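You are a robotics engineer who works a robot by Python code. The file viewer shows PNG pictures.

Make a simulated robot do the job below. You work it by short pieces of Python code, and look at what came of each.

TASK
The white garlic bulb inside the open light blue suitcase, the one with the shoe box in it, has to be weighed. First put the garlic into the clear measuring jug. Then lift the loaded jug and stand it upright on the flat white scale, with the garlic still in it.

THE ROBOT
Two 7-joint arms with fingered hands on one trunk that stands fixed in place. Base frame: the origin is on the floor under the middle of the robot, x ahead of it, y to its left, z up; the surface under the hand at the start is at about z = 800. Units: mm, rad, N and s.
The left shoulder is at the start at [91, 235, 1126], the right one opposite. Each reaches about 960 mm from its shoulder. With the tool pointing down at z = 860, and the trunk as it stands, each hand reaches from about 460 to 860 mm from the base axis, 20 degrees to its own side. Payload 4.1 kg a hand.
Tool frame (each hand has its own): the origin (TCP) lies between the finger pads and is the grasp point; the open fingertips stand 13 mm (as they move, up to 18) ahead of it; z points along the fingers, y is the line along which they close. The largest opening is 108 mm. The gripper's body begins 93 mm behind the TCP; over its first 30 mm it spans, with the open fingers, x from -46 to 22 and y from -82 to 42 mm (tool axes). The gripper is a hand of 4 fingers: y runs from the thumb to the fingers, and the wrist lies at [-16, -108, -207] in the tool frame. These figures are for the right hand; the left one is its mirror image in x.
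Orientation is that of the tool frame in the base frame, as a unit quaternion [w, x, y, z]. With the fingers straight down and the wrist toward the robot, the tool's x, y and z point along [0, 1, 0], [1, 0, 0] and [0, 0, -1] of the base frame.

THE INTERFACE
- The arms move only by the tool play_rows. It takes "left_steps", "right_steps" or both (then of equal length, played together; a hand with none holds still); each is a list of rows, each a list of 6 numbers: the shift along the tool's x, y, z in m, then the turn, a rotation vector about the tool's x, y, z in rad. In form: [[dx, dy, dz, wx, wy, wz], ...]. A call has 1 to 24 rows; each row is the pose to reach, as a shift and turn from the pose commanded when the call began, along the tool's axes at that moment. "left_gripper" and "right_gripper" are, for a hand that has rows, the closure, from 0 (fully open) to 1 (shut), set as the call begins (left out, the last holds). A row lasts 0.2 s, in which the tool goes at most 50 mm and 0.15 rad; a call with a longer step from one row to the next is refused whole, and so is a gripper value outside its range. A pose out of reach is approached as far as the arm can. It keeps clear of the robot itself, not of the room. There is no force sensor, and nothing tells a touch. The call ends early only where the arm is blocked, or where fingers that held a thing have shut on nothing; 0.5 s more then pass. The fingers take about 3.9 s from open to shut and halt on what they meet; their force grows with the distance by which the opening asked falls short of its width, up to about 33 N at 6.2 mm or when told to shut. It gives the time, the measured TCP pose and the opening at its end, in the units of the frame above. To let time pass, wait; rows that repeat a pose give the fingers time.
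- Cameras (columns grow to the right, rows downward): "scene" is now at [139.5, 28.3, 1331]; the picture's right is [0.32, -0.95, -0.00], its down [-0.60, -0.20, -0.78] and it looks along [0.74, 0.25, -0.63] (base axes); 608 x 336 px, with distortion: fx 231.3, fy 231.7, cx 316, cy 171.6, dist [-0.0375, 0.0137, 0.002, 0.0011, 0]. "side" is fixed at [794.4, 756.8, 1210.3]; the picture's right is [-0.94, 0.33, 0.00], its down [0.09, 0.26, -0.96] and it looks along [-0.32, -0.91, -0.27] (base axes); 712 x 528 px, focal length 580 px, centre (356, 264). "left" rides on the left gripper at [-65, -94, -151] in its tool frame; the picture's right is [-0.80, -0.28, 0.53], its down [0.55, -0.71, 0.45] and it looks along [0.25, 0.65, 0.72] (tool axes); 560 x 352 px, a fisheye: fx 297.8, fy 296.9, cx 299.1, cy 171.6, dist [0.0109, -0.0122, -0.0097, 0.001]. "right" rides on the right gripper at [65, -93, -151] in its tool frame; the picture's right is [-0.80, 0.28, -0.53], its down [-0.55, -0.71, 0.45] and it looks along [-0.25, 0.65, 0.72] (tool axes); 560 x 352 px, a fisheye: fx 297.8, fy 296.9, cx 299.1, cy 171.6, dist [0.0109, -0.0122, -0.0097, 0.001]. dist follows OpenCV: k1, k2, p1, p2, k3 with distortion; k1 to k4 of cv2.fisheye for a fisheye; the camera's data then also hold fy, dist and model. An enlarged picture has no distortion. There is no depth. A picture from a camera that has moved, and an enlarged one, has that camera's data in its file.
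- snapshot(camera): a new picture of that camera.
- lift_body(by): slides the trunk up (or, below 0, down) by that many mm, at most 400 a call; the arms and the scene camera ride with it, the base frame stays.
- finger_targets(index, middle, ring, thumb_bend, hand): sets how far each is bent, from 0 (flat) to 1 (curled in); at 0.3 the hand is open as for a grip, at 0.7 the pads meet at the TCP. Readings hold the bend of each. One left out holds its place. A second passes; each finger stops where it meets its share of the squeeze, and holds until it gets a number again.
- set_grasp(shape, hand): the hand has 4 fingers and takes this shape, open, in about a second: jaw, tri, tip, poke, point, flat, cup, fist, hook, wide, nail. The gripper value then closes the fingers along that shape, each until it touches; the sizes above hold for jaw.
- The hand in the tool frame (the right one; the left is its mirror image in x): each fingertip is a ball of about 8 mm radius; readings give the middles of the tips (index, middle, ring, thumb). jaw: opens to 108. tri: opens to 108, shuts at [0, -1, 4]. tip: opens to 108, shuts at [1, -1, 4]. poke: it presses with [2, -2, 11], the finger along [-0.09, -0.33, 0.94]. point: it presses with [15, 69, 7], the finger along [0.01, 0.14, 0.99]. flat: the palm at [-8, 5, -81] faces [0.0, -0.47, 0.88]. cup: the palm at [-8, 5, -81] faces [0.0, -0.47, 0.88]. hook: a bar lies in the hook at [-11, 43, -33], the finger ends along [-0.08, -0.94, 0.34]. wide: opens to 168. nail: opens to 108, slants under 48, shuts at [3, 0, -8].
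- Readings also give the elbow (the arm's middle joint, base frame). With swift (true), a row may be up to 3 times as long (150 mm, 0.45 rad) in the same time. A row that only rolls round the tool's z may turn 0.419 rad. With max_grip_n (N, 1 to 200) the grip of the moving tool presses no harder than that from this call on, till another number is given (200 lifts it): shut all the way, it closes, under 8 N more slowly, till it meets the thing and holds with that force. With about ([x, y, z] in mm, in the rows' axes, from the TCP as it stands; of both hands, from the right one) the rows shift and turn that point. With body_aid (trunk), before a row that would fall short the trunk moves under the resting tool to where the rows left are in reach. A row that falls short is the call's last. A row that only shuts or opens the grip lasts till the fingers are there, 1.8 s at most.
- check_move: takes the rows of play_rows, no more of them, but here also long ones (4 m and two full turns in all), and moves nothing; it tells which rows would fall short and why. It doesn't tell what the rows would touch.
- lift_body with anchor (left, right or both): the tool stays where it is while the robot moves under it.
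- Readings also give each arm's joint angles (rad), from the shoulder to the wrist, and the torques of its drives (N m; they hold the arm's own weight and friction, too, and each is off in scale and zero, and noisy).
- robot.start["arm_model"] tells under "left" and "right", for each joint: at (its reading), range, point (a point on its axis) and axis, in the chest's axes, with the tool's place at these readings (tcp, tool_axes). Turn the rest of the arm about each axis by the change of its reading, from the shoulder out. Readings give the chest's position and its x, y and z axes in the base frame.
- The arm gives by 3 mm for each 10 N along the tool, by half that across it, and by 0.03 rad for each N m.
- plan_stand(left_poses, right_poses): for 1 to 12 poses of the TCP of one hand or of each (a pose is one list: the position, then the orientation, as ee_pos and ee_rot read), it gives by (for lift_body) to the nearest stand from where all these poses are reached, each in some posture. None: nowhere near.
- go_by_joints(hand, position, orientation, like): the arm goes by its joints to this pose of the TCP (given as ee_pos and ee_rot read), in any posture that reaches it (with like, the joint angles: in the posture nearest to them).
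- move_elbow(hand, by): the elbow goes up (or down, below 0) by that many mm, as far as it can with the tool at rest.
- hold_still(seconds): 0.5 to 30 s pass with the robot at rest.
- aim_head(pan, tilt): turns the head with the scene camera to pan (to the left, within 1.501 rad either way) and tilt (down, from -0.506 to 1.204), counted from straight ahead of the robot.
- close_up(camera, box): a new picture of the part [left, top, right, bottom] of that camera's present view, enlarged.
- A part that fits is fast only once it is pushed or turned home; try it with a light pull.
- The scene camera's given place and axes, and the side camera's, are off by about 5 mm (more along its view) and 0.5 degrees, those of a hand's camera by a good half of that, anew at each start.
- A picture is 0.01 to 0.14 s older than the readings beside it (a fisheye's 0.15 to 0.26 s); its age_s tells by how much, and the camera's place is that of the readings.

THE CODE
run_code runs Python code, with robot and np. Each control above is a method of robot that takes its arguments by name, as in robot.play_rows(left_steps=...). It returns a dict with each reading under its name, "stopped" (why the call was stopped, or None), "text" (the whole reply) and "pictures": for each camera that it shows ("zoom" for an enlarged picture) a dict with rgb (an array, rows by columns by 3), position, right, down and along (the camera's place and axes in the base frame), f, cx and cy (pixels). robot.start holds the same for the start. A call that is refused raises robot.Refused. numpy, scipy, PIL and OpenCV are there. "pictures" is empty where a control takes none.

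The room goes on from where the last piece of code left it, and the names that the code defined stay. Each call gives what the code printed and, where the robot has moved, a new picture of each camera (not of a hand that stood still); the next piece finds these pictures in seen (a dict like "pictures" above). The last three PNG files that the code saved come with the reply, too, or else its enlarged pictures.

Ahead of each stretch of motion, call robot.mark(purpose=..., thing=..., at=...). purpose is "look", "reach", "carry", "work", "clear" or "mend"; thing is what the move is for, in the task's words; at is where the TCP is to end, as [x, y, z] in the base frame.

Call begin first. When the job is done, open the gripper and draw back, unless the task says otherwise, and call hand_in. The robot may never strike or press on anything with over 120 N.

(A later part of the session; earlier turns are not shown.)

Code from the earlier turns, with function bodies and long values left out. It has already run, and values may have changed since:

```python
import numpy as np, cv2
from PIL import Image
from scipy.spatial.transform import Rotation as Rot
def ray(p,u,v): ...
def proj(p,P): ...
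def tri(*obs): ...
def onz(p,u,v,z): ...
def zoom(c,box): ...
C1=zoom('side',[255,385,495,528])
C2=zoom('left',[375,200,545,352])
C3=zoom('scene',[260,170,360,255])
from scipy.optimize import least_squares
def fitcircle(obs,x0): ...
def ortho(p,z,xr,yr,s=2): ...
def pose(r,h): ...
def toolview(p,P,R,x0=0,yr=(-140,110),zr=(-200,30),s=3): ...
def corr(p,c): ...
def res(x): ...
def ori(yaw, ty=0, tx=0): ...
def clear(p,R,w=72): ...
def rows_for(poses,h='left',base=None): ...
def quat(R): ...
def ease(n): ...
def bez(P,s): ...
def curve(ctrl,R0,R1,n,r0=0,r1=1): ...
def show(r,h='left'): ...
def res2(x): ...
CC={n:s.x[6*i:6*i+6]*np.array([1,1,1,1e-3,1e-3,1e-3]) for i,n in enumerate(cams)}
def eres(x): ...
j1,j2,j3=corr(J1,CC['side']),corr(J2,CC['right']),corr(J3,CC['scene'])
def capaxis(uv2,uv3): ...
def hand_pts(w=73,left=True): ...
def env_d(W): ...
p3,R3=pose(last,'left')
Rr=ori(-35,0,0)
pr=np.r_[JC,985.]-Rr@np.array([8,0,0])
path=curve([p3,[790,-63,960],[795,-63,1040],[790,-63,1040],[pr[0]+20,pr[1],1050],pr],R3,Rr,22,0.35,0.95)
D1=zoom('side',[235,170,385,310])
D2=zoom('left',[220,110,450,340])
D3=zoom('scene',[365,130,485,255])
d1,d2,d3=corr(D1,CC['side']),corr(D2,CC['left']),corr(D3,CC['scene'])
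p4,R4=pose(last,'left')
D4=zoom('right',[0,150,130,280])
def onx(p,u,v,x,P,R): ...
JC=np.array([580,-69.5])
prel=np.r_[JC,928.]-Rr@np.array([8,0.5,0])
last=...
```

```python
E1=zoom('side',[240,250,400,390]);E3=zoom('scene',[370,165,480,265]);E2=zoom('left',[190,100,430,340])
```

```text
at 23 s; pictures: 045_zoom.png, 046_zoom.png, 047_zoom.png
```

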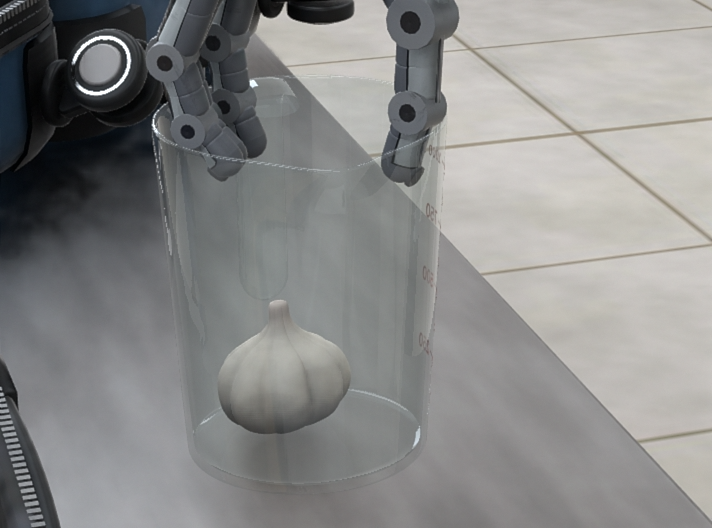

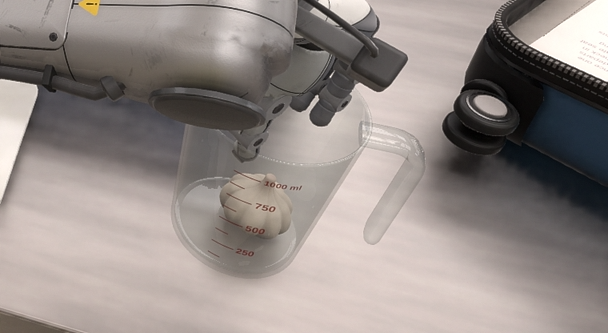

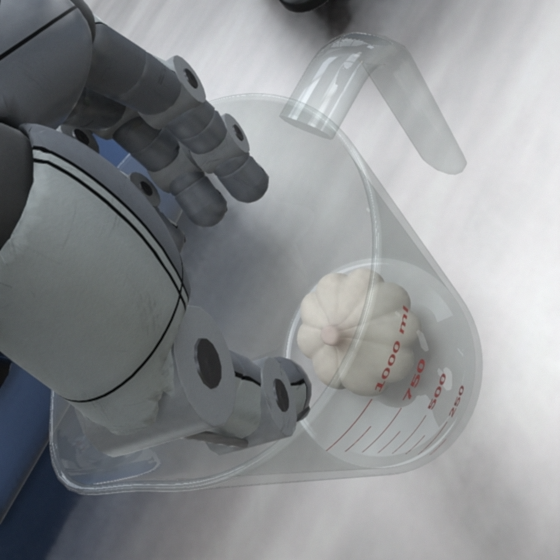

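```python
e1,e2,e3=corr(E1,CC['side']),corr(E2,CC['left']),corr(E3,CC['scene'])
print('garlic tip',tri((e1,279,304),(e2,331,335),(e3,270,179)))
print('rim',fitcircle([(e1,[(153,124),(320,77),(190,152),(250,165)]),(e2,[(255,93),(340,130),(372,185),(381,250),(360,340),(300,428)]),(e3,[(362,107),(371,135),(345,162),(300,169),(262,160)])],[583,-69,945,59]))
print('base',fitcircle([(e1,[(310,495),(220,479),(410,471),(189,447),(427,440)]),(e2,[(481,365),(468,425),(425,468),(285,362)]),(e3,[(235,280),(200,265),(173,232),(270,274)])],[580,-70,800,48]))
print('spout',tri((e1,335,172),(e2,66,484)))
Image.fromarray(ortho(e2,945,(490,670),(-190,20),3)).save('o1.png')
c1,c2,c3=corr(C1,CC['side']),corr(C2,CC['left']),corr(C3,CC['scene'])
for n,p,pts in [('C1',c1,[(25,237),(492,150),(692,368),(122,502)]),('C2',c2,[(20,160),(190,70),(444,370),(178,465)]),('C3',c3,[(255,32),(447,72),(372,296),(140,230)])]:
    q=np.array([onz(p,u,v,818) for u,v in pts]);print(n,q.tolist(),q.mean(0))
Rj=ori(-25,-10,0)
print(robot.check_move(left_steps=rows_for([([580,-76,975],Rj),([580,-76,920],Rj),([580,-76,975],Rj),([590,195,975],Rj),([590,195,938],Rj),([580,215,1060],Rj)]))['text'])
```

```text
garlic tip (array([585.6, -79.6, 858.8]), [6.7, 9.8, 6.3])
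rim (array([583.2, -75.1, 941. ,  57.1]), np.float64(5.4))
base (array([582.7, -69.9, 799.6,  50.2]), np.float64(4.7))
spout (array([5.879e+02, 7.000e-01, 9.452e+02]), [0.5, 0.5])
C1 [[689.0, 117.8, 818.0], [472.2, 116.2, 818.0], [472.9, 288.2, 818.0], [688.9, 287.9, 818.0]] [580.75  202.525 818.   ]
C2 [[690.5, 284.1, 818.0], [689.2, 116.1, 818.0], [470.5, 119.2, 818.0], [467.9, 285.2, 818.0]] [579.525 201.15  818.   ]
C3 [[689.8, 286.1, 818.0], [689.1, 115.4, 818.0], [467.6, 115.5, 818.0], [469.1, 282.6, 818.0]] [578.9 199.9 818. ]
every row is in reach
left fingertips at the last pose, as now bent (base frame): [[606.0, 191.0, 1062.0], [615.0, 208.0, 1063.0], [616.0, 226.0, 1065.0], [548.0, 231.0, 1052.0]]
at 23 s; pictures: scene, left, side, o1.png
```

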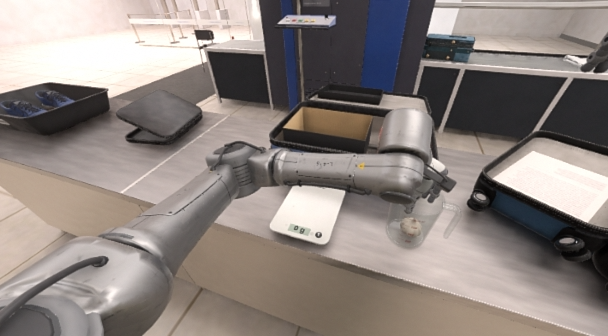

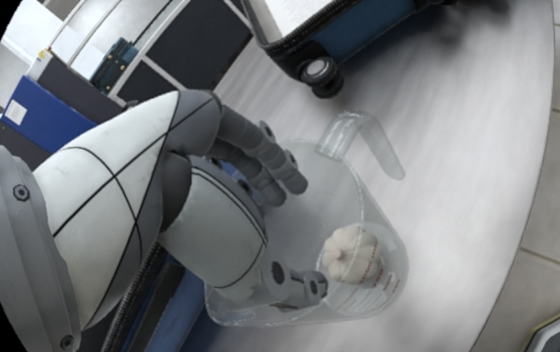

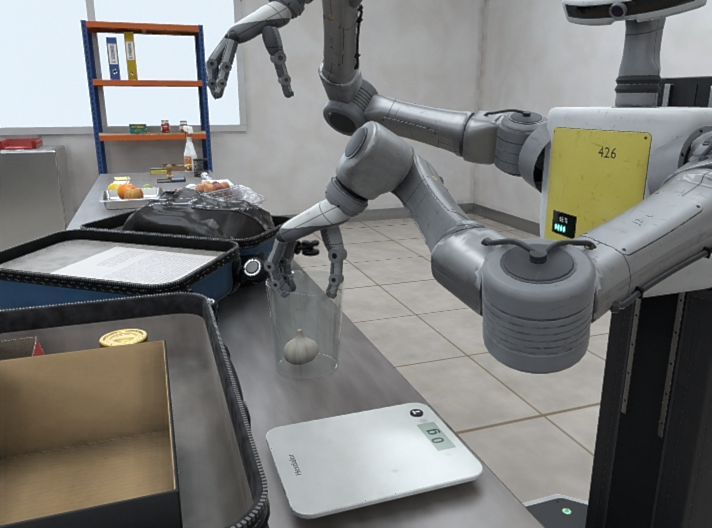

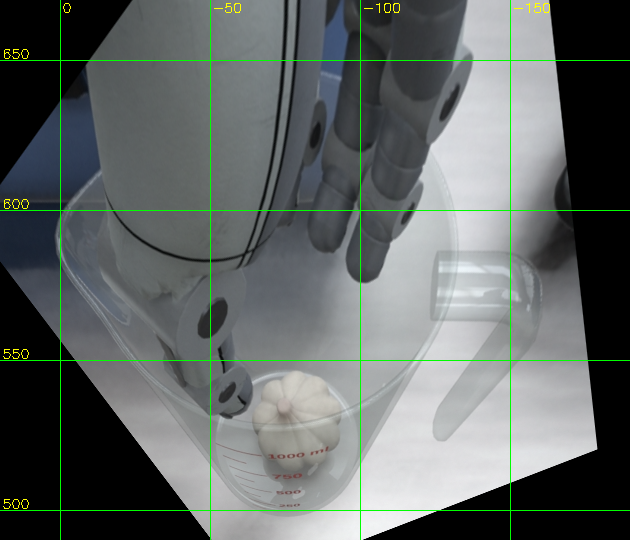

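```python
JC=np.array([585,-70.5])
p5,R5=pose(last,'left')
Rj=ori(-25,-8,0)
pup=np.r_[JC,978.]-Rj@np.array([9,0,0])
robot.mark(purpose='reach',thing='clear measuring jug',at=[float(pup[0].round()),float(pup[1].round()),920.])
path=curve([p5,p5+[0,0,30],pup],R5,Rj,7,0.4,1.0)
last=robot.play_rows(left_steps=rows_for(path));show(last)
if last['stopped'] is None:
    last=robot.set_grasp(shape='wide',hand='left');show(last)
F1=zoom('side',[225,190,395,390]);F2=zoom('left',[200,90,450,340])
```

```text
t 24.5 stopped None
  ee_pos [579.6, -80.6, 977.8]
  ee_rot [0.059, 0.842, 0.535, 0.038]
  grip_width 52.4
  bend [0.51, 0.5, 0.5, 0.52]
  fingertips [[-8.4, 33.6, 3.9], [9.6, 34.5, 4.2], [27.4, 35.4, 1.4], [3.0, -33.4, 3.1]]
  joint angles [1.248, 0.489, -1.021, 2.138, 0.684, -1.639, 1.234]
  joint torques [21.41, 6.1, 7.3, 0.78, -1.81, 0.4, 0.09]
  elbow [456.5, 308.3, 1037.7]
  chest [5.2, -1.6, 1110.3]
t 25.4 stopped None
  ee_pos [579.7, -80.6, 977.7]
  ee_rot [0.058, 0.842, 0.535, 0.038]
  grip_width 157.2
  bend [0.15, 0.15, 0.13, 0.0]
  fingertips [[-7.6, 88.3, -16.0], [8.6, 89.9, -17.5], [28.5, 88.8, -20.1], [10.2, -87.7, -13.7]]
  joint angles [1.248, 0.489, -1.021, 2.136, 0.684, -1.637, 1.232]
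  joint torques [22.04, 6.61, 7.1, 1.03, -1.75, 0.49, -0.1]
  elbow [456.5, 308.3, 1037.7]
  chest [5.2, -1.5, 1110.3]
at 26 s; pictures: scene, left, side, 052_zoom.png, 053_zoom.png
```

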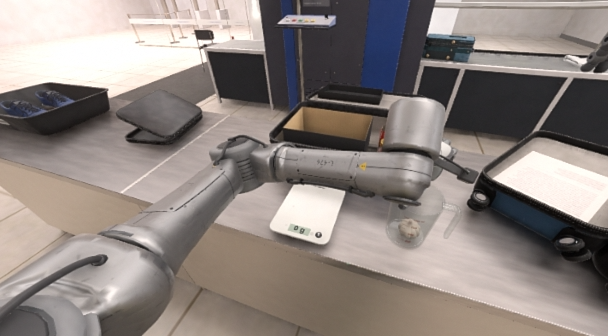

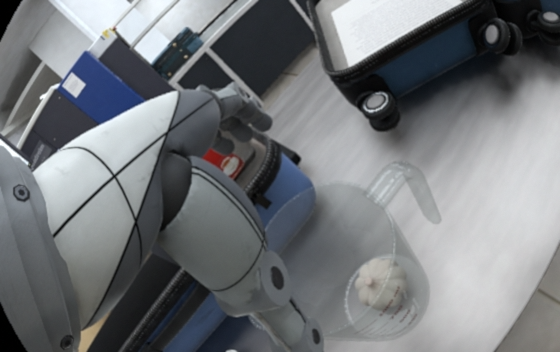

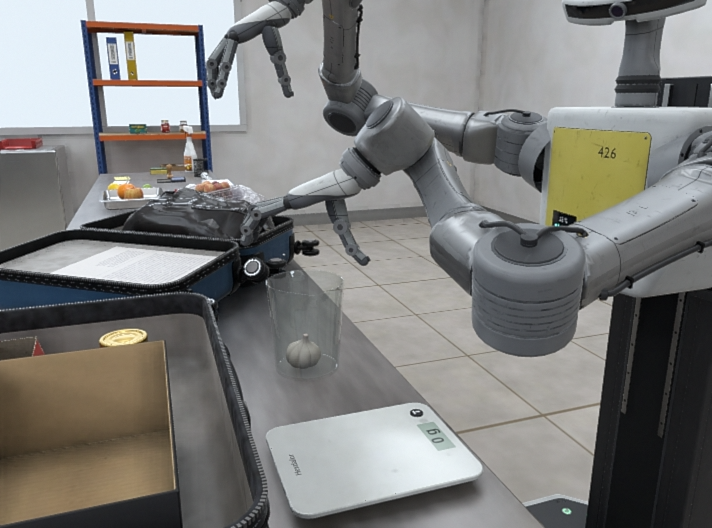

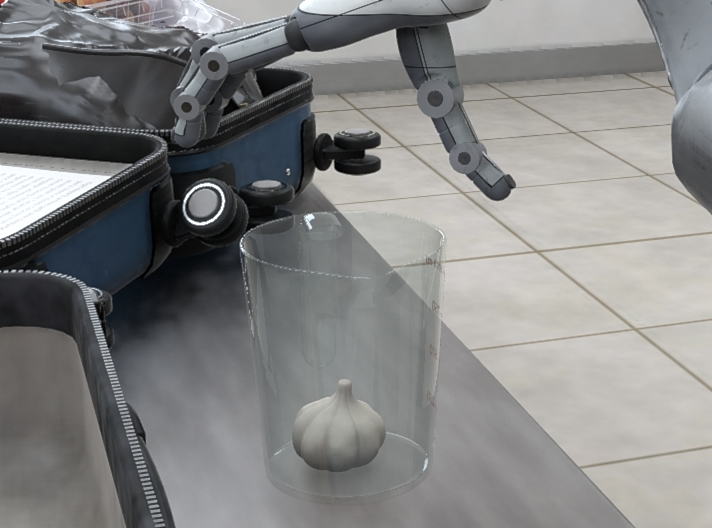

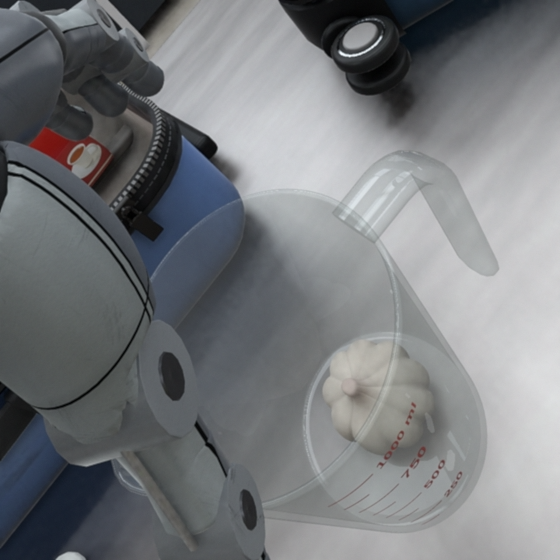

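```python
f1,f2=corr(F1,CC['side']),corr(F2,CC['left'])
fit=fitcircle([(f1,[(240,243),(270,222),(350,212),(420,222),(445,238),(290,269),(335,276)]),(f2,[(285,189),(220,207),(170,252),(385,260),(400,320),(385,395),(340,460)])],[585,-70,945,59]);print(fit)
print(tri((f1,345,383),(f2,348,387)))
p6,R6=pose(last,'left')
print('thumb',onx(f1,435,99,15,p6,R6),onx(f1,464,159,17,p6,R6),onx(f2,172,375,-12,p6,R6),onx(f2,248,510,-5,p6,R6))
assert np.linalg.norm(fit[0][:2]-JC)<4
JC=(JC+fit[0][:2])/2
hd=np.array([np.cos(np.radians(-25)),np.sin(np.radians(-25)),0])
pj=np.r_[JC,913.]-Rj[:,0]*8-hd*6.5;print(pj)
robot.mark(purpose='reach',thing='clear measuring jug',at=[float(v) for v in pj.round()])
last=robot.play_rows(left_steps=rows_for(curve([p6,pj],R6,Rj,7)),left_gripper=0.1);show(last)
F1=zoom('side',[225,190,395,390]);F3=zoom('right',[0,150,130,280]);F2=zoom('left',[180,80,440,352])
```

```text
(array([584.4, -70.1, 945.7,  59.6]), np.float64(1.6))
(array([583.8, -73.6, 855.3]), [0.1, 0.1])
thumb [ 15.  -48.1 -61.5] [ 17.  -69.1 -30.3] [-12.  -51.7 -63.7] [ -5.  -72.2 -36.9]
[575.42805329 -74.80344359 913.        ]
t 27.4 stopped None
  ee_pos [574.9, -72.9, 914.4]
  ee_rot [0.057, 0.842, 0.534, 0.038]
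  grip_width 150.9
  bend [0.18, 0.19, 0.17, 0.0]
  fingertips [[-8.1, 82.6, -11.8], [9.1, 82.8, -10.0], [26.6, 83.8, -15.7], [9.8, -82.7, -12.1]]
  joint angles [1.145, 0.499, -1.121, 2.143, 0.552, -1.566, 1.246]
  joint torques [20.53, 5.43, 7.2, 2.25, -1.76, 0.53, -0.08]
  elbow [441.1, 325.4, 999.5]
  chest [5.0, -1.4, 1110.2]
at 27 s; pictures: scene, left, side, 056_zoom.png, 057_zoom.png, 058_zoom.png
```

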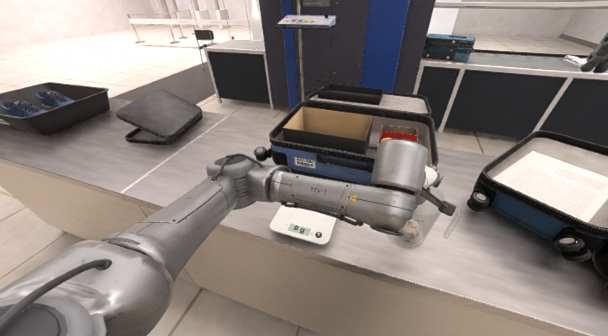

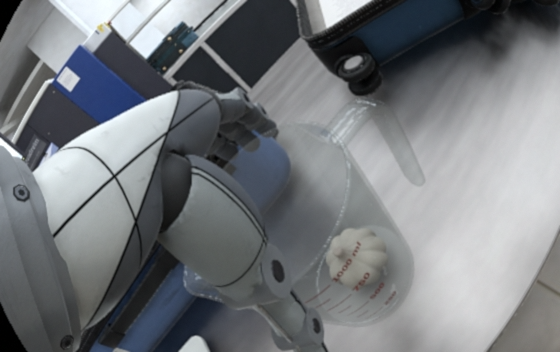

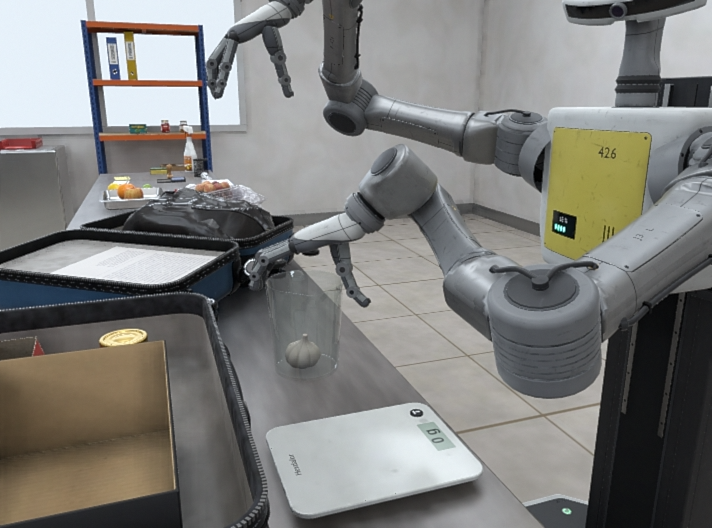

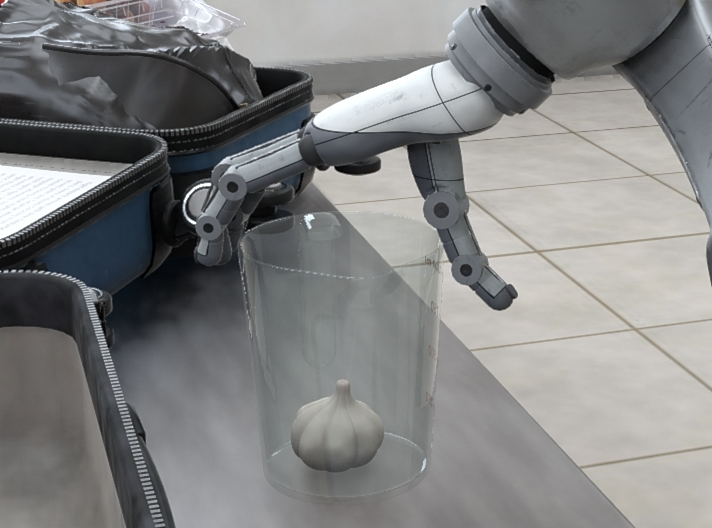

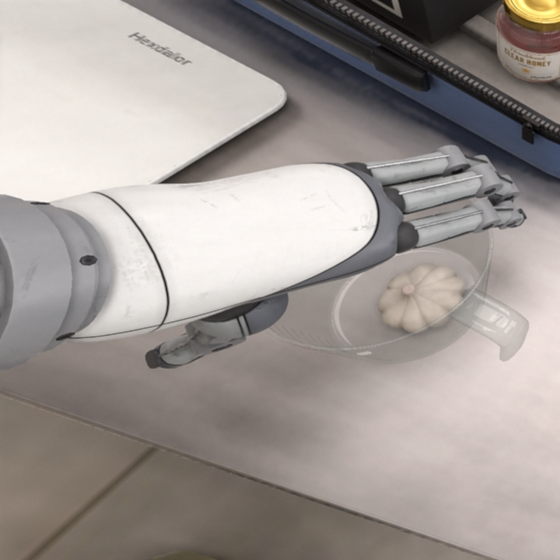

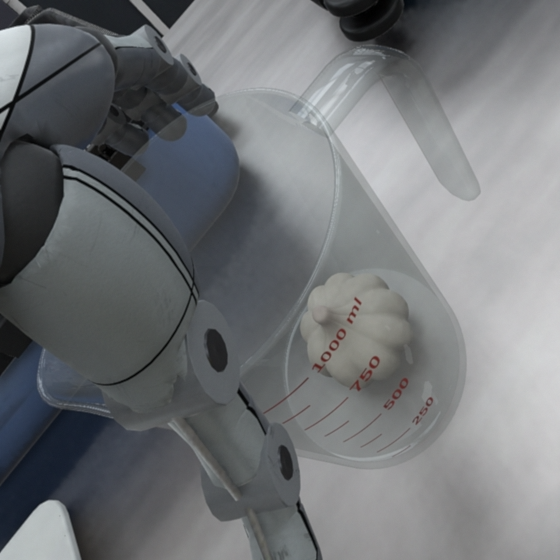

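```python
p7,R7=pose(last,'left')
pj2=p7-hd*3+[0,0,-2.5]
last=robot.play_rows(left_steps=rows_for([(pj2,R7)]*6),left_gripper=1.0,max_grip_n=16);show(last)
F1=zoom('side',[225,190,395,390]);F3=zoom('right',[0,150,130,280]);F2=zoom('left',[180,80,440,352])
```

```text
t 29.0 stopped None
  ee_pos [572.8, -71.2, 913.4]
  ee_rot [0.061, 0.842, 0.534, 0.04]
  grip_width 134.7
  bend [0.27, 0.27, 0.27, 0.05]
  fingertips [[-8.7, 70.2, -4.4], [9.8, 68.3, -1.1], [27.0, 67.3, -4.2], [7.8, -69.0, -2.2]]
  joint angles [1.136, 0.501, -1.126, 2.155, 0.532, -1.564, 1.253]
  joint torques [19.01, 5.75, 5.33, 2.41, -0.58, 0.05, -0.12]
  elbow [441.6, 321.7, 996.7]
  chest [4.9, -1.4, 1110.2]
at 29 s; pictures: scene, left, side, 061_zoom.png, 062_zoom.png, 063_zoom.png
```

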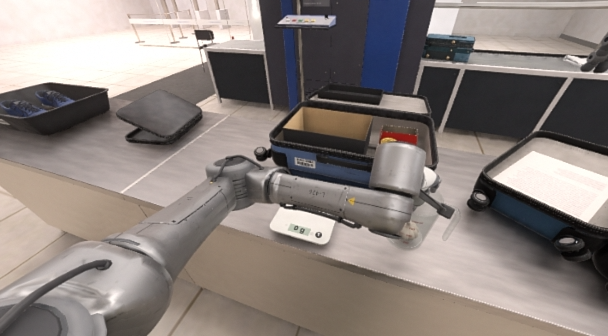

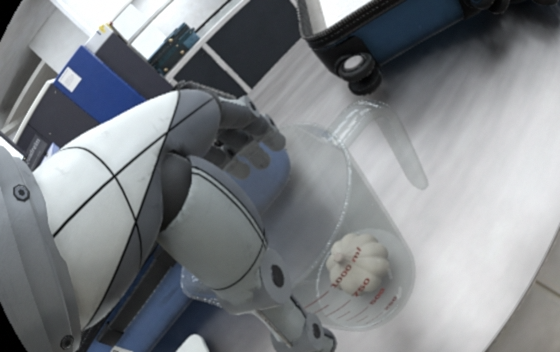

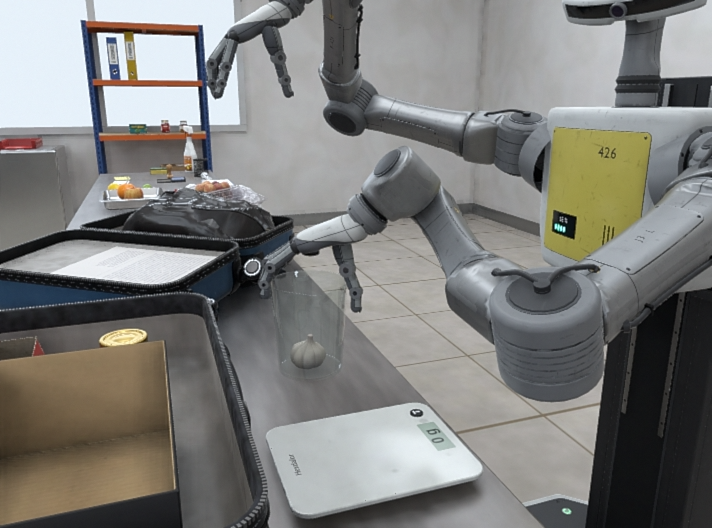

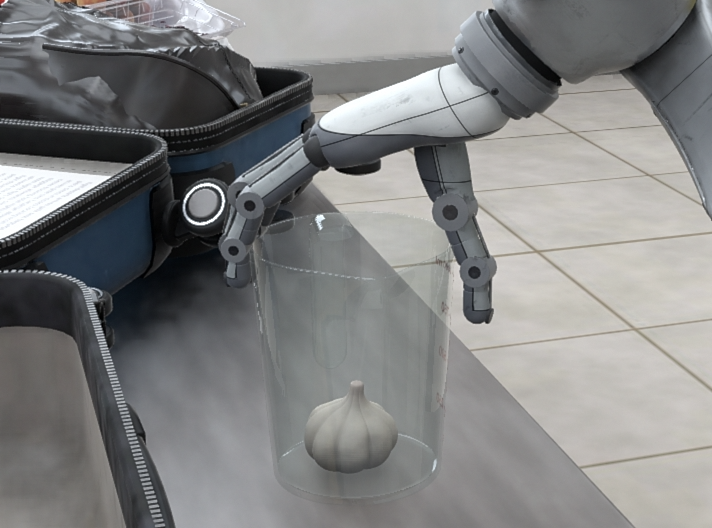

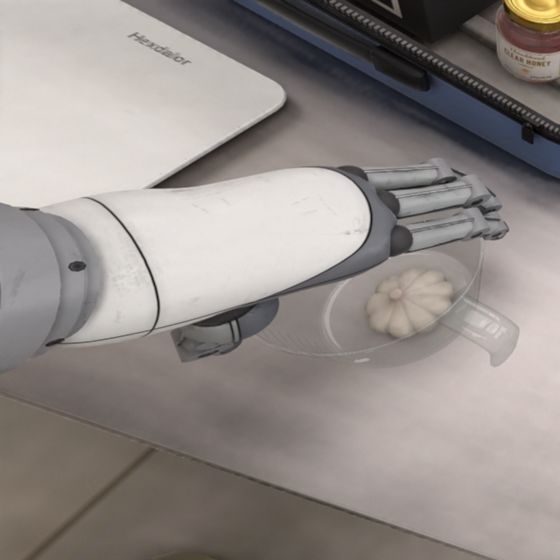

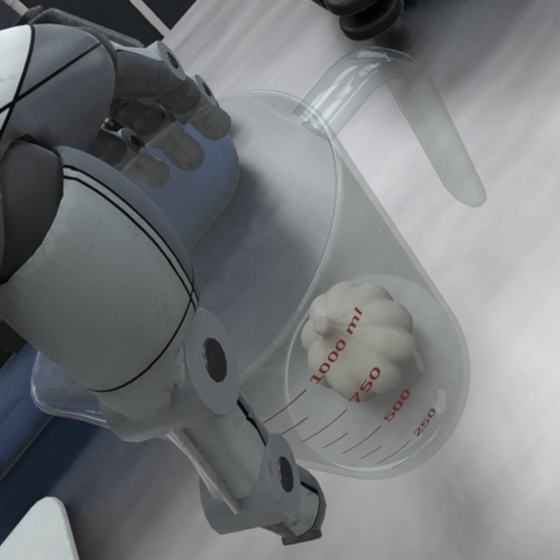

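```python
p8,R8=pose(last,'left')
SC=np.array([594,201.])
robot.mark(purpose='carry',thing='loaded jug',at=[587.,200.,932.])
path=curve([pj2,pj2+[0,0,30],pj2+[0,6,47]],R7,R7,7)
last=robot.play_rows(left_steps=rows_for(path,base=(pj2,R7)));show(last)
K1=zoom('side',[225,180,395,380]);K3=zoom('scene',[350,140,480,265]);K2=zoom('left',[180,80,440,352])
```

```text
t 30.9 stopped None
  ee_pos [571.3, -64.4, 958.1]
  ee_rot [0.057, 0.84, 0.538, 0.037]
  grip_width 124.1
  bend [0.28, 0.28, 0.28, 0.13]
  fingertips [[-9.9, 70.1, -3.5], [8.9, 65.7, 1.2], [27.6, 65.9, -2.6], [8.3, -69.9, -2.3]]
  joint angles [1.199, 0.515, -1.044, 2.185, 0.644, -1.635, 1.248]
  joint torques [22.38, 5.81, 8.43, 1.27, -2.2, 0.63, 0.06]
  elbow [451.2, 322.3, 1023.1]
  chest [5.4, -1.4, 1110.1]
at 31 s; pictures: scene, left, side, 066_zoom.png, 067_zoom.png, 068_zoom.png
```

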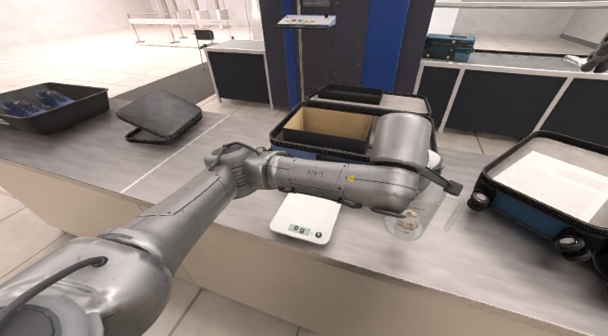

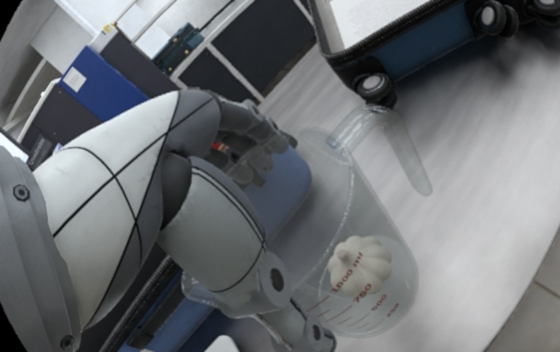

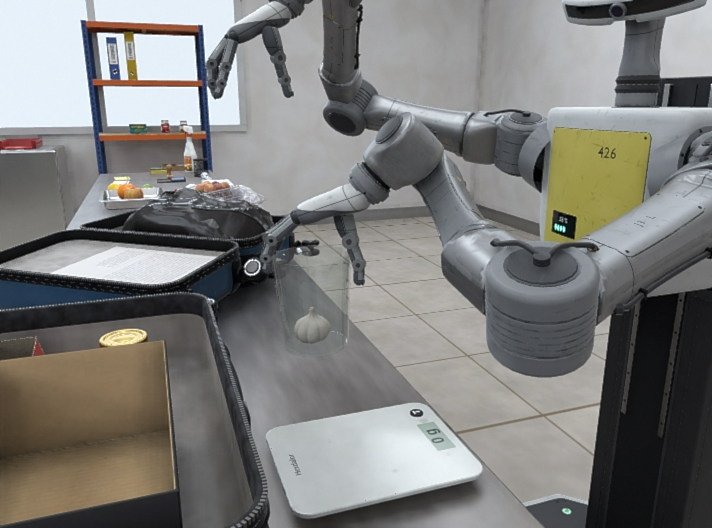

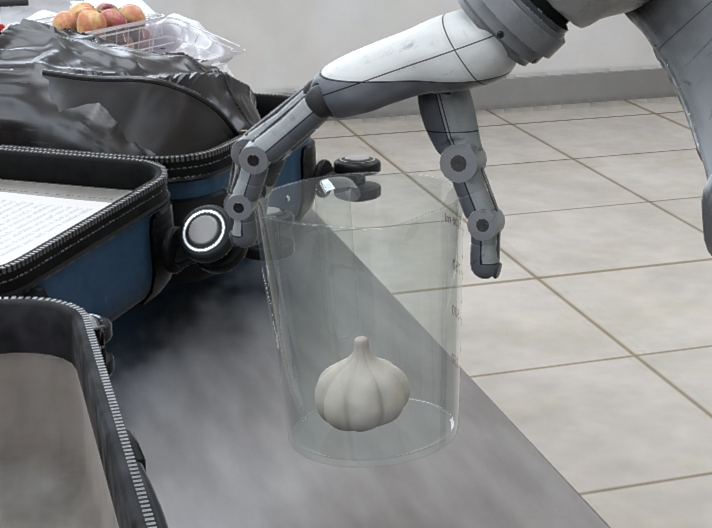

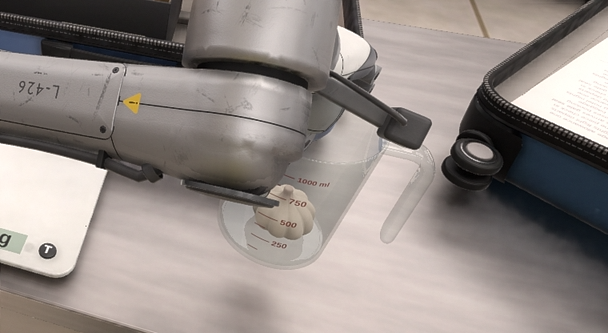

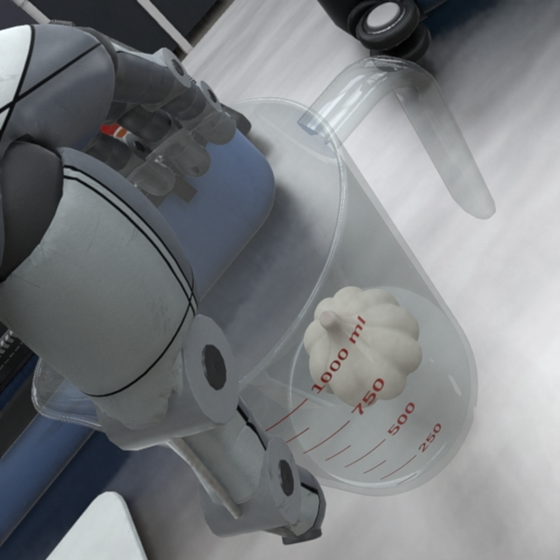

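```python
def fitjug(rim,base,x0):
    t=np.linspace(0,2*np.pi,1441)[:-1]
    def res(x):
        Rm=Rot.from_rotvec([x[3]/100,x[4]/100,0]).as_matrix();r=[]
        for obs,rad,h in((rim,59.4,145.),(base,49.2,0.5)):
            C=np.stack([rad*np.cos(t),rad*np.sin(t),h+0*t],1)@Rm.T+x[:3]
            for p,pts in obs:
                Q=proj(p,C)
                for u,v in pts:
                    i=np.hypot(Q[:,0]-u,Q[:,1]-v).argmin();e=Q[(i+1)%1440]-Q[i-1];n=np.array([-e[1],e[0]]);n/=np.linalg.norm(n)
                    r.append(n@(np.array([u,v])-Q[i])/p['f']*np.linalg.norm(C[i]-p['position']))
        return np.array(r)
    s=least_squares(res,np.array(x0,float),loss='soft_l1');return s.x,np.abs(s.fun).max().round(1)
k1,k2,k3=corr(K1,CC['side']),corr(K2,CC['left']),corr(K3,CC['scene'])
xj,er=fitjug([(k1,[(300,181),(380,173),(430,175),(300,222),(340,226)]),(k2,[(270,97),(325,128),(344,185),(335,260),(300,330)]),(k3,[(330,166),(360,160),(381,143)])],
 [(k1,[(365,466),(310,458),(430,453),(291,440),(458,425)]),(k2,[(478,395),(460,455),(390,494),(340,480)]),(k3,[(282,268),(245,254),(221,225),(315,259)])],[570,-62,842,0.1,4]);print(xj.round(1),er)
K1b=zoom('side',[225,180,395,380]);K2b=zoom('left',[180,80,440,352])
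```

```text
[ 5.687e+02 -5.950e+01  8.444e+02  4.000e-01  3.400e+00] 5.8
at 31 s; pictures: 070_zoom.png, 071_zoom.png
```

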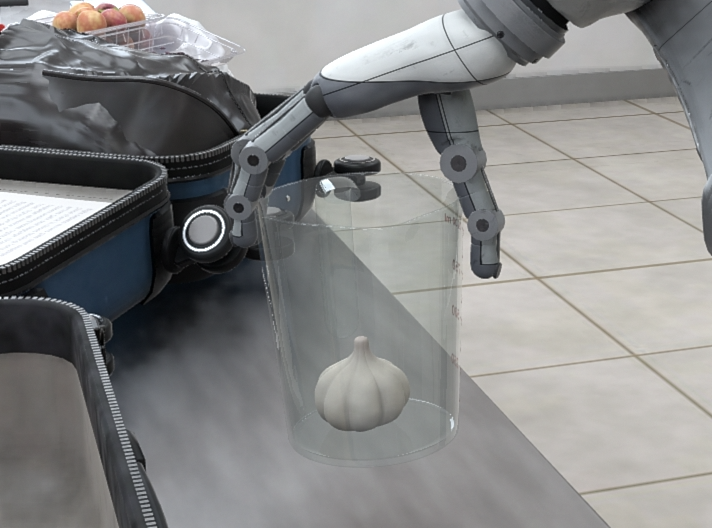

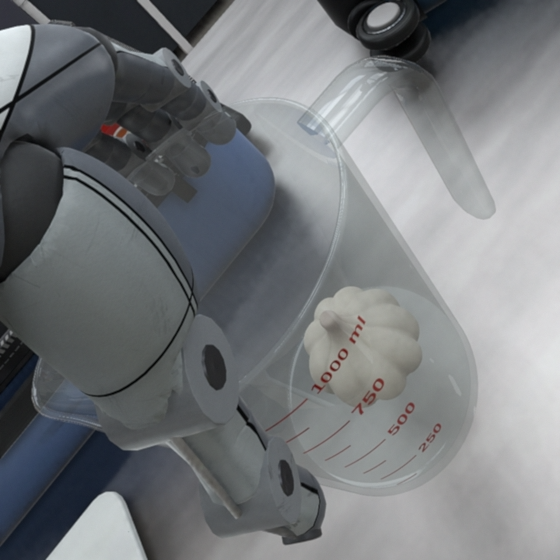

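```python
p9,R9=pose(last,'left')
bj=R9.T@(xj[:3]-p9)
Rp=Rot.from_rotvec([-0.004,-0.04,0]).as_matrix()@R9
SC=np.array([586,201.])
pp=np.r_[SC,828.]-Rp@bj;print(pp)
robot.mark(purpose='carry',thing='loaded jug',at=[float(v) for v in (pp-[0,0,10]).round()])
path=curve([p9,p9+[3,60,18],pp+[0,-5,45],pp],R9,Rp,17)
last=robot.play_rows(left_steps=rows_for(path));show(last)
M1=zoom('side',[265,270,495,520]);M3=zoom('right',[0,60,110,220]);M2=zoom('left',[180,80,440,352])
```

```text
[584.02563599 196.56835927 941.76337757]
t 35.5 stopped None
  ee_pos [586.8, 193.6, 941.3]
  ee_rot [0.068, 0.841, 0.534, 0.051]
  grip_width 124.5
  bend [0.28, 0.28, 0.28, 0.14]
  fingertips [[-9.3, 68.5, -3.5], [8.9, 65.7, 1.2], [26.4, 66.6, -2.2], [8.3, -69.9, -2.3]]
  joint angles [0.792, 1.152, -0.737, 2.384, 0.805, -1.23, 0.908]
  joint torques [17.94, 12.5, 7.56, 0.99, -2.04, 0.93, 0.07]
  elbow [291.6, 550.2, 1034.2]
  chest [4.5, 0.2, 1109.9]
at 36 s; pictures: scene, left, side, 073_zoom.png, 074_zoom.png, 075_zoom.png
```

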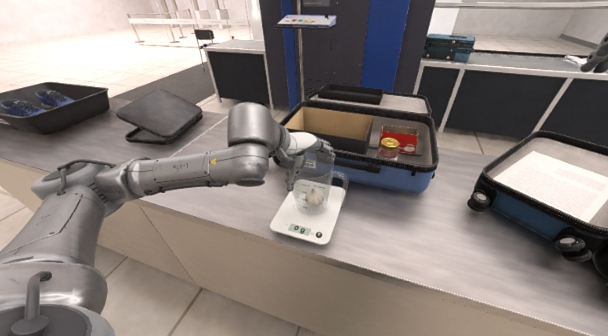

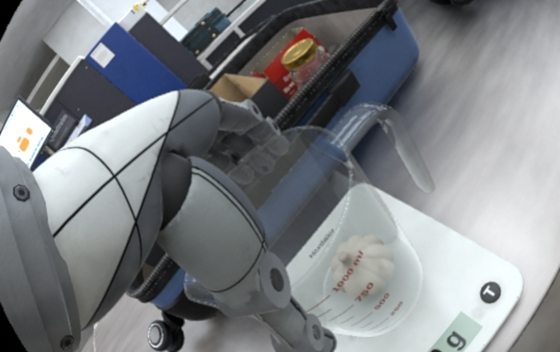

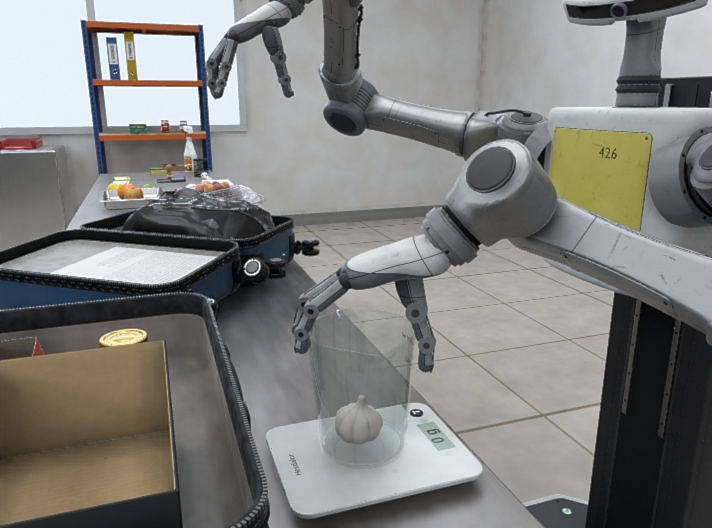

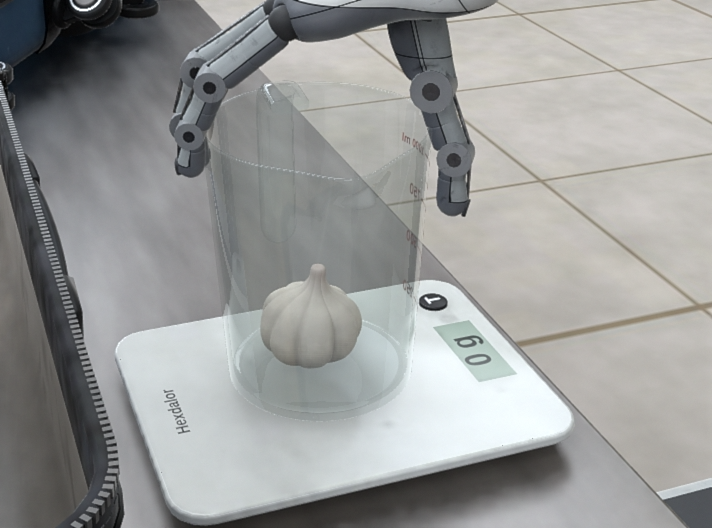

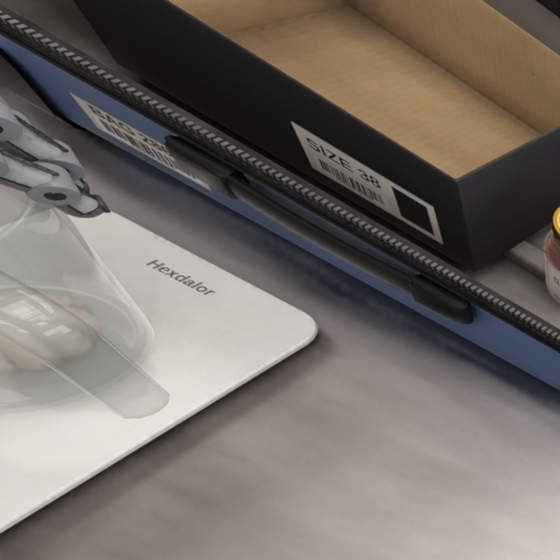

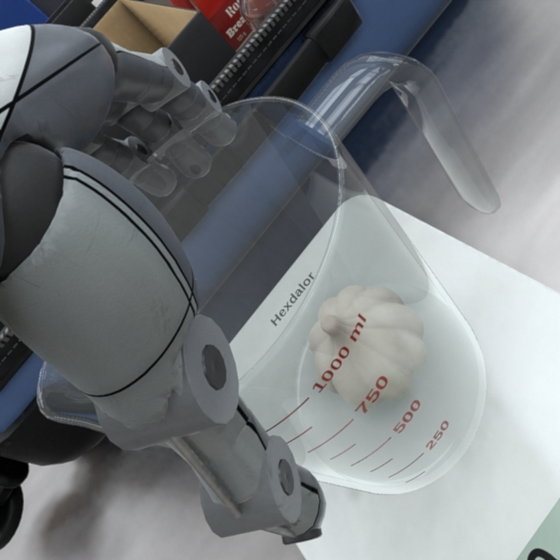

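```python
m1,m2=corr(M1,CC['side']),corr(M2,CC['left'])
xj,er=fitjug([(m1,[(250,91),(320,82),(380,91),(240,161),(290,171)]),(m2,[(270,97),(325,128),(344,185),(336,260),(302,330)])],
 [(m1,[(320,421),(260,411),(385,405),(229,378),(413,368)]),(m2,[(486,385),(466,455),(390,494),(340,480)])],[588,198,828,0.1,0.1]);print(xj.round(1),er)
p10,R10=pose(last,'left')
dz=float(np.clip(xj[2]-818+0.5,7,11.5));print(dz)
last=robot.play_rows(left_steps=rows_for(curve([p10,p10-[0,0,dz]],R10,R10,4)));show(last)
M1=zoom('side',[265,270,495,520])
```

```text
[ 5.851e+02  1.982e+02  8.254e+02 -2.000e-01  2.400e+00] 3.1
7.850578348070258
t 36.8 stopped None
  ee_pos [586.9, 194.3, 933.9]
  ee_rot [0.068, 0.84, 0.535, 0.053]
  grip_width 124.4
  bend [0.28, 0.28, 0.28, 0.14]
  fingertips [[-9.3, 68.5, -3.5], [8.9, 65.7, 1.2], [25.8, 64.4, -2.6], [8.3, -69.9, -2.3]]
  joint angles [0.775, 1.147, -0.742, 2.381, 0.782, -1.222, 0.906]
  joint torques [16.07, 11.21, 6.84, 0.9, -1.58, 0.78, -0.05]
  elbow [289.9, 549.0, 1029.8]
  chest [4.1, 0.2, 1110.0]
at 37 s; pictures: scene, left, side, 078_zoom.png
```

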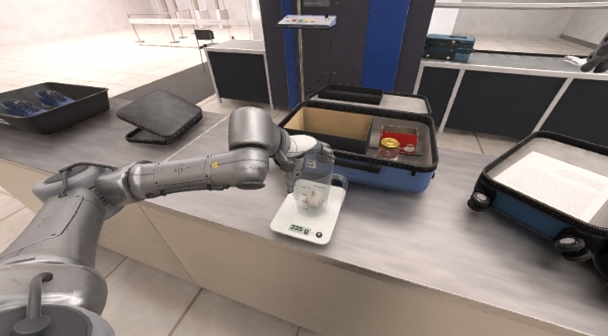

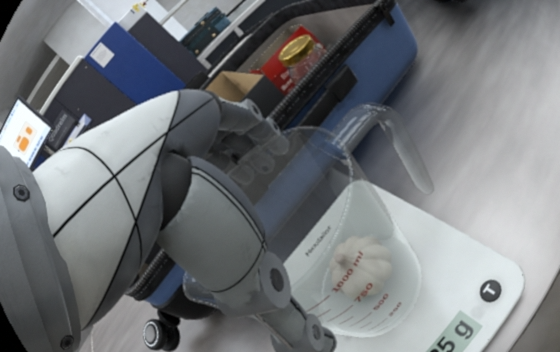

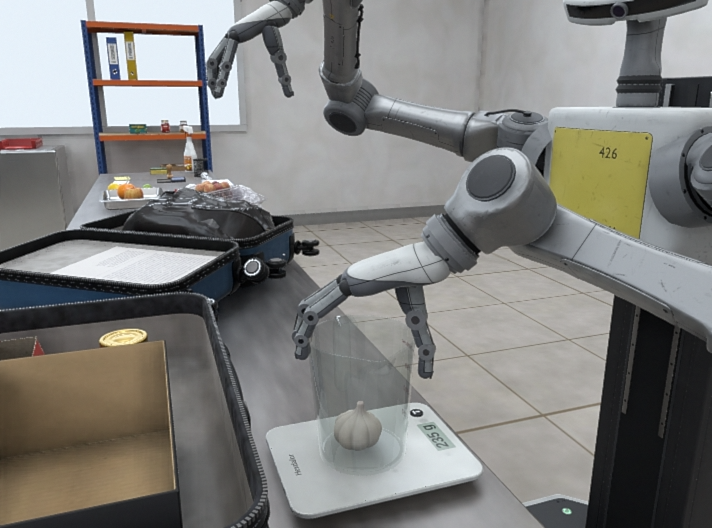

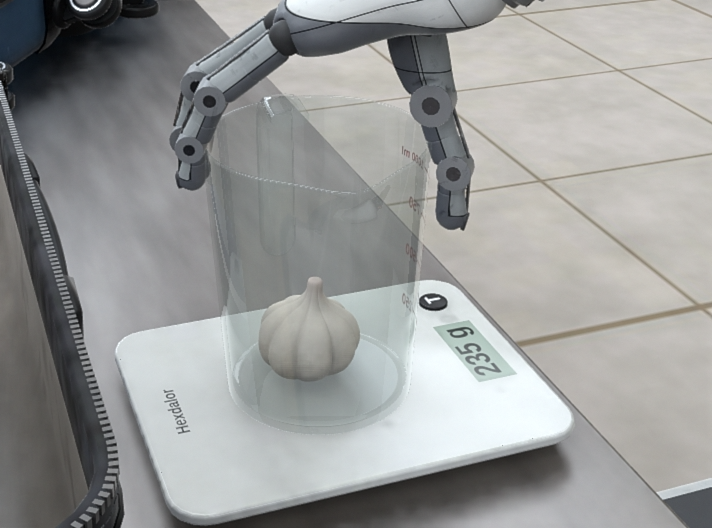

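```python
p11,R11=pose(last,'left')
pe=np.array([575,245,1090.])
robot.mark(purpose='clear',thing='loaded jug',at=[float(v) for v in pe])
last=robot.play_rows(left_steps=[[0]*6],left_gripper=0.0);show(last)
if last['left_grip_width']>145:
    p12,R12=pose(last,'left')
    last=robot.play_rows(left_steps=rows_for(curve([p12,p12-hd*8+[0,0,60],p12-hd*8+[0,0,120],pe],R12,R12,11)));show(last)
N1=zoom('side',[265,270,495,520]);N2=zoom('scene',[250,80,460,260]);N3=zoom('right',[80,90,200,190])
```

```text
t 38.6 stopped None
  ee_pos [587.1, 194.2, 933.5]
  ee_rot [0.067, 0.84, 0.535, 0.052]
  grip_width 165.4
  bend [0.12, 0.14, 0.11, 0.0]
  fingertips [[-8.8, 91.0, -18.8], [9.7, 92.6, -19.9], [27.4, 92.3, -23.7], [10.5, -89.2, -16.0]]
  joint angles [0.777, 1.147, -0.742, 2.379, 0.784, -1.222, 0.906]
  joint torques [16.94, 11.46, 7.7, 1.36, -1.69, 0.74, -0.05]
  elbow [289.9, 549.0, 1029.8]
  chest [4.3, 0.2, 1109.9]
t 41.2 stopped None
  ee_pos [573.5, 244.4, 1089.5]
  ee_rot [0.068, 0.841, 0.535, 0.052]
  grip_width 165.3
  bend [0.12, 0.14, 0.1, 0.0]
  fingertips [[-8.8, 91.0, -18.8], [9.7, 92.6, -19.9], [27.4, 92.3, -23.7], [10.5, -89.2, -16.0]]
  joint angles [0.993, 1.377, -0.499, 2.347, 1.302, -1.283, 0.791]
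  joint torques [16.04, 12.11, 6.8, -2.48, -1.58, 0.8, -0.11]
  elbow [265.0, 576.5, 1142.3]
  chest [4.1, 0.4, 1109.9]
at 41 s; pictures: scene, left, side, 082_zoom.png, 083_zoom.png, 084_zoom.png
```

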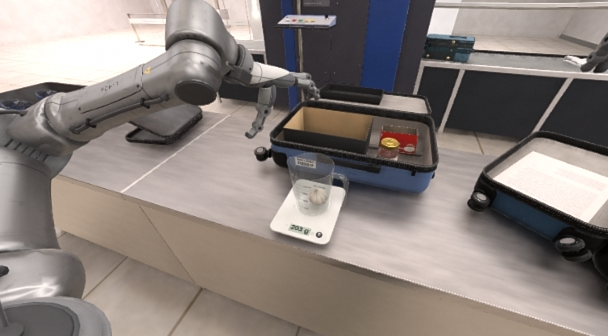

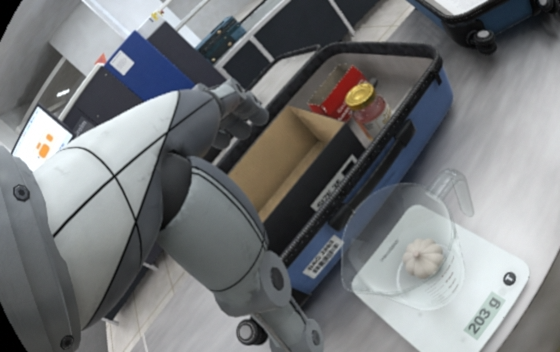

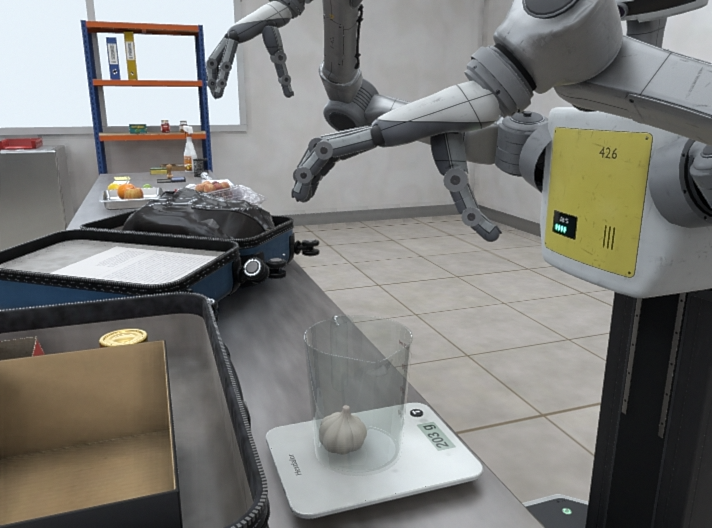

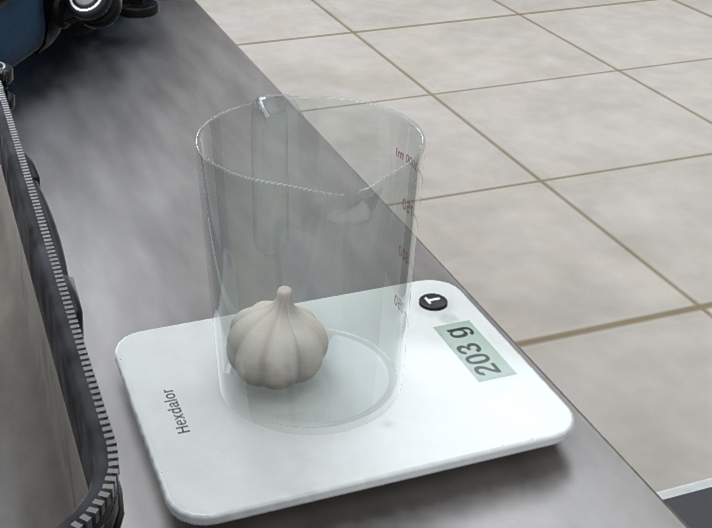

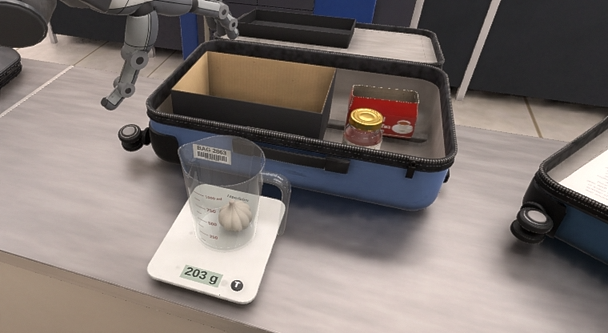

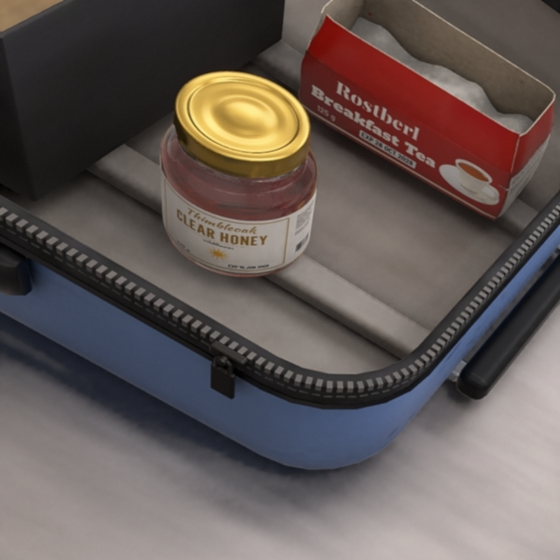

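Request:
hand_in()

```text
Handed in.
```

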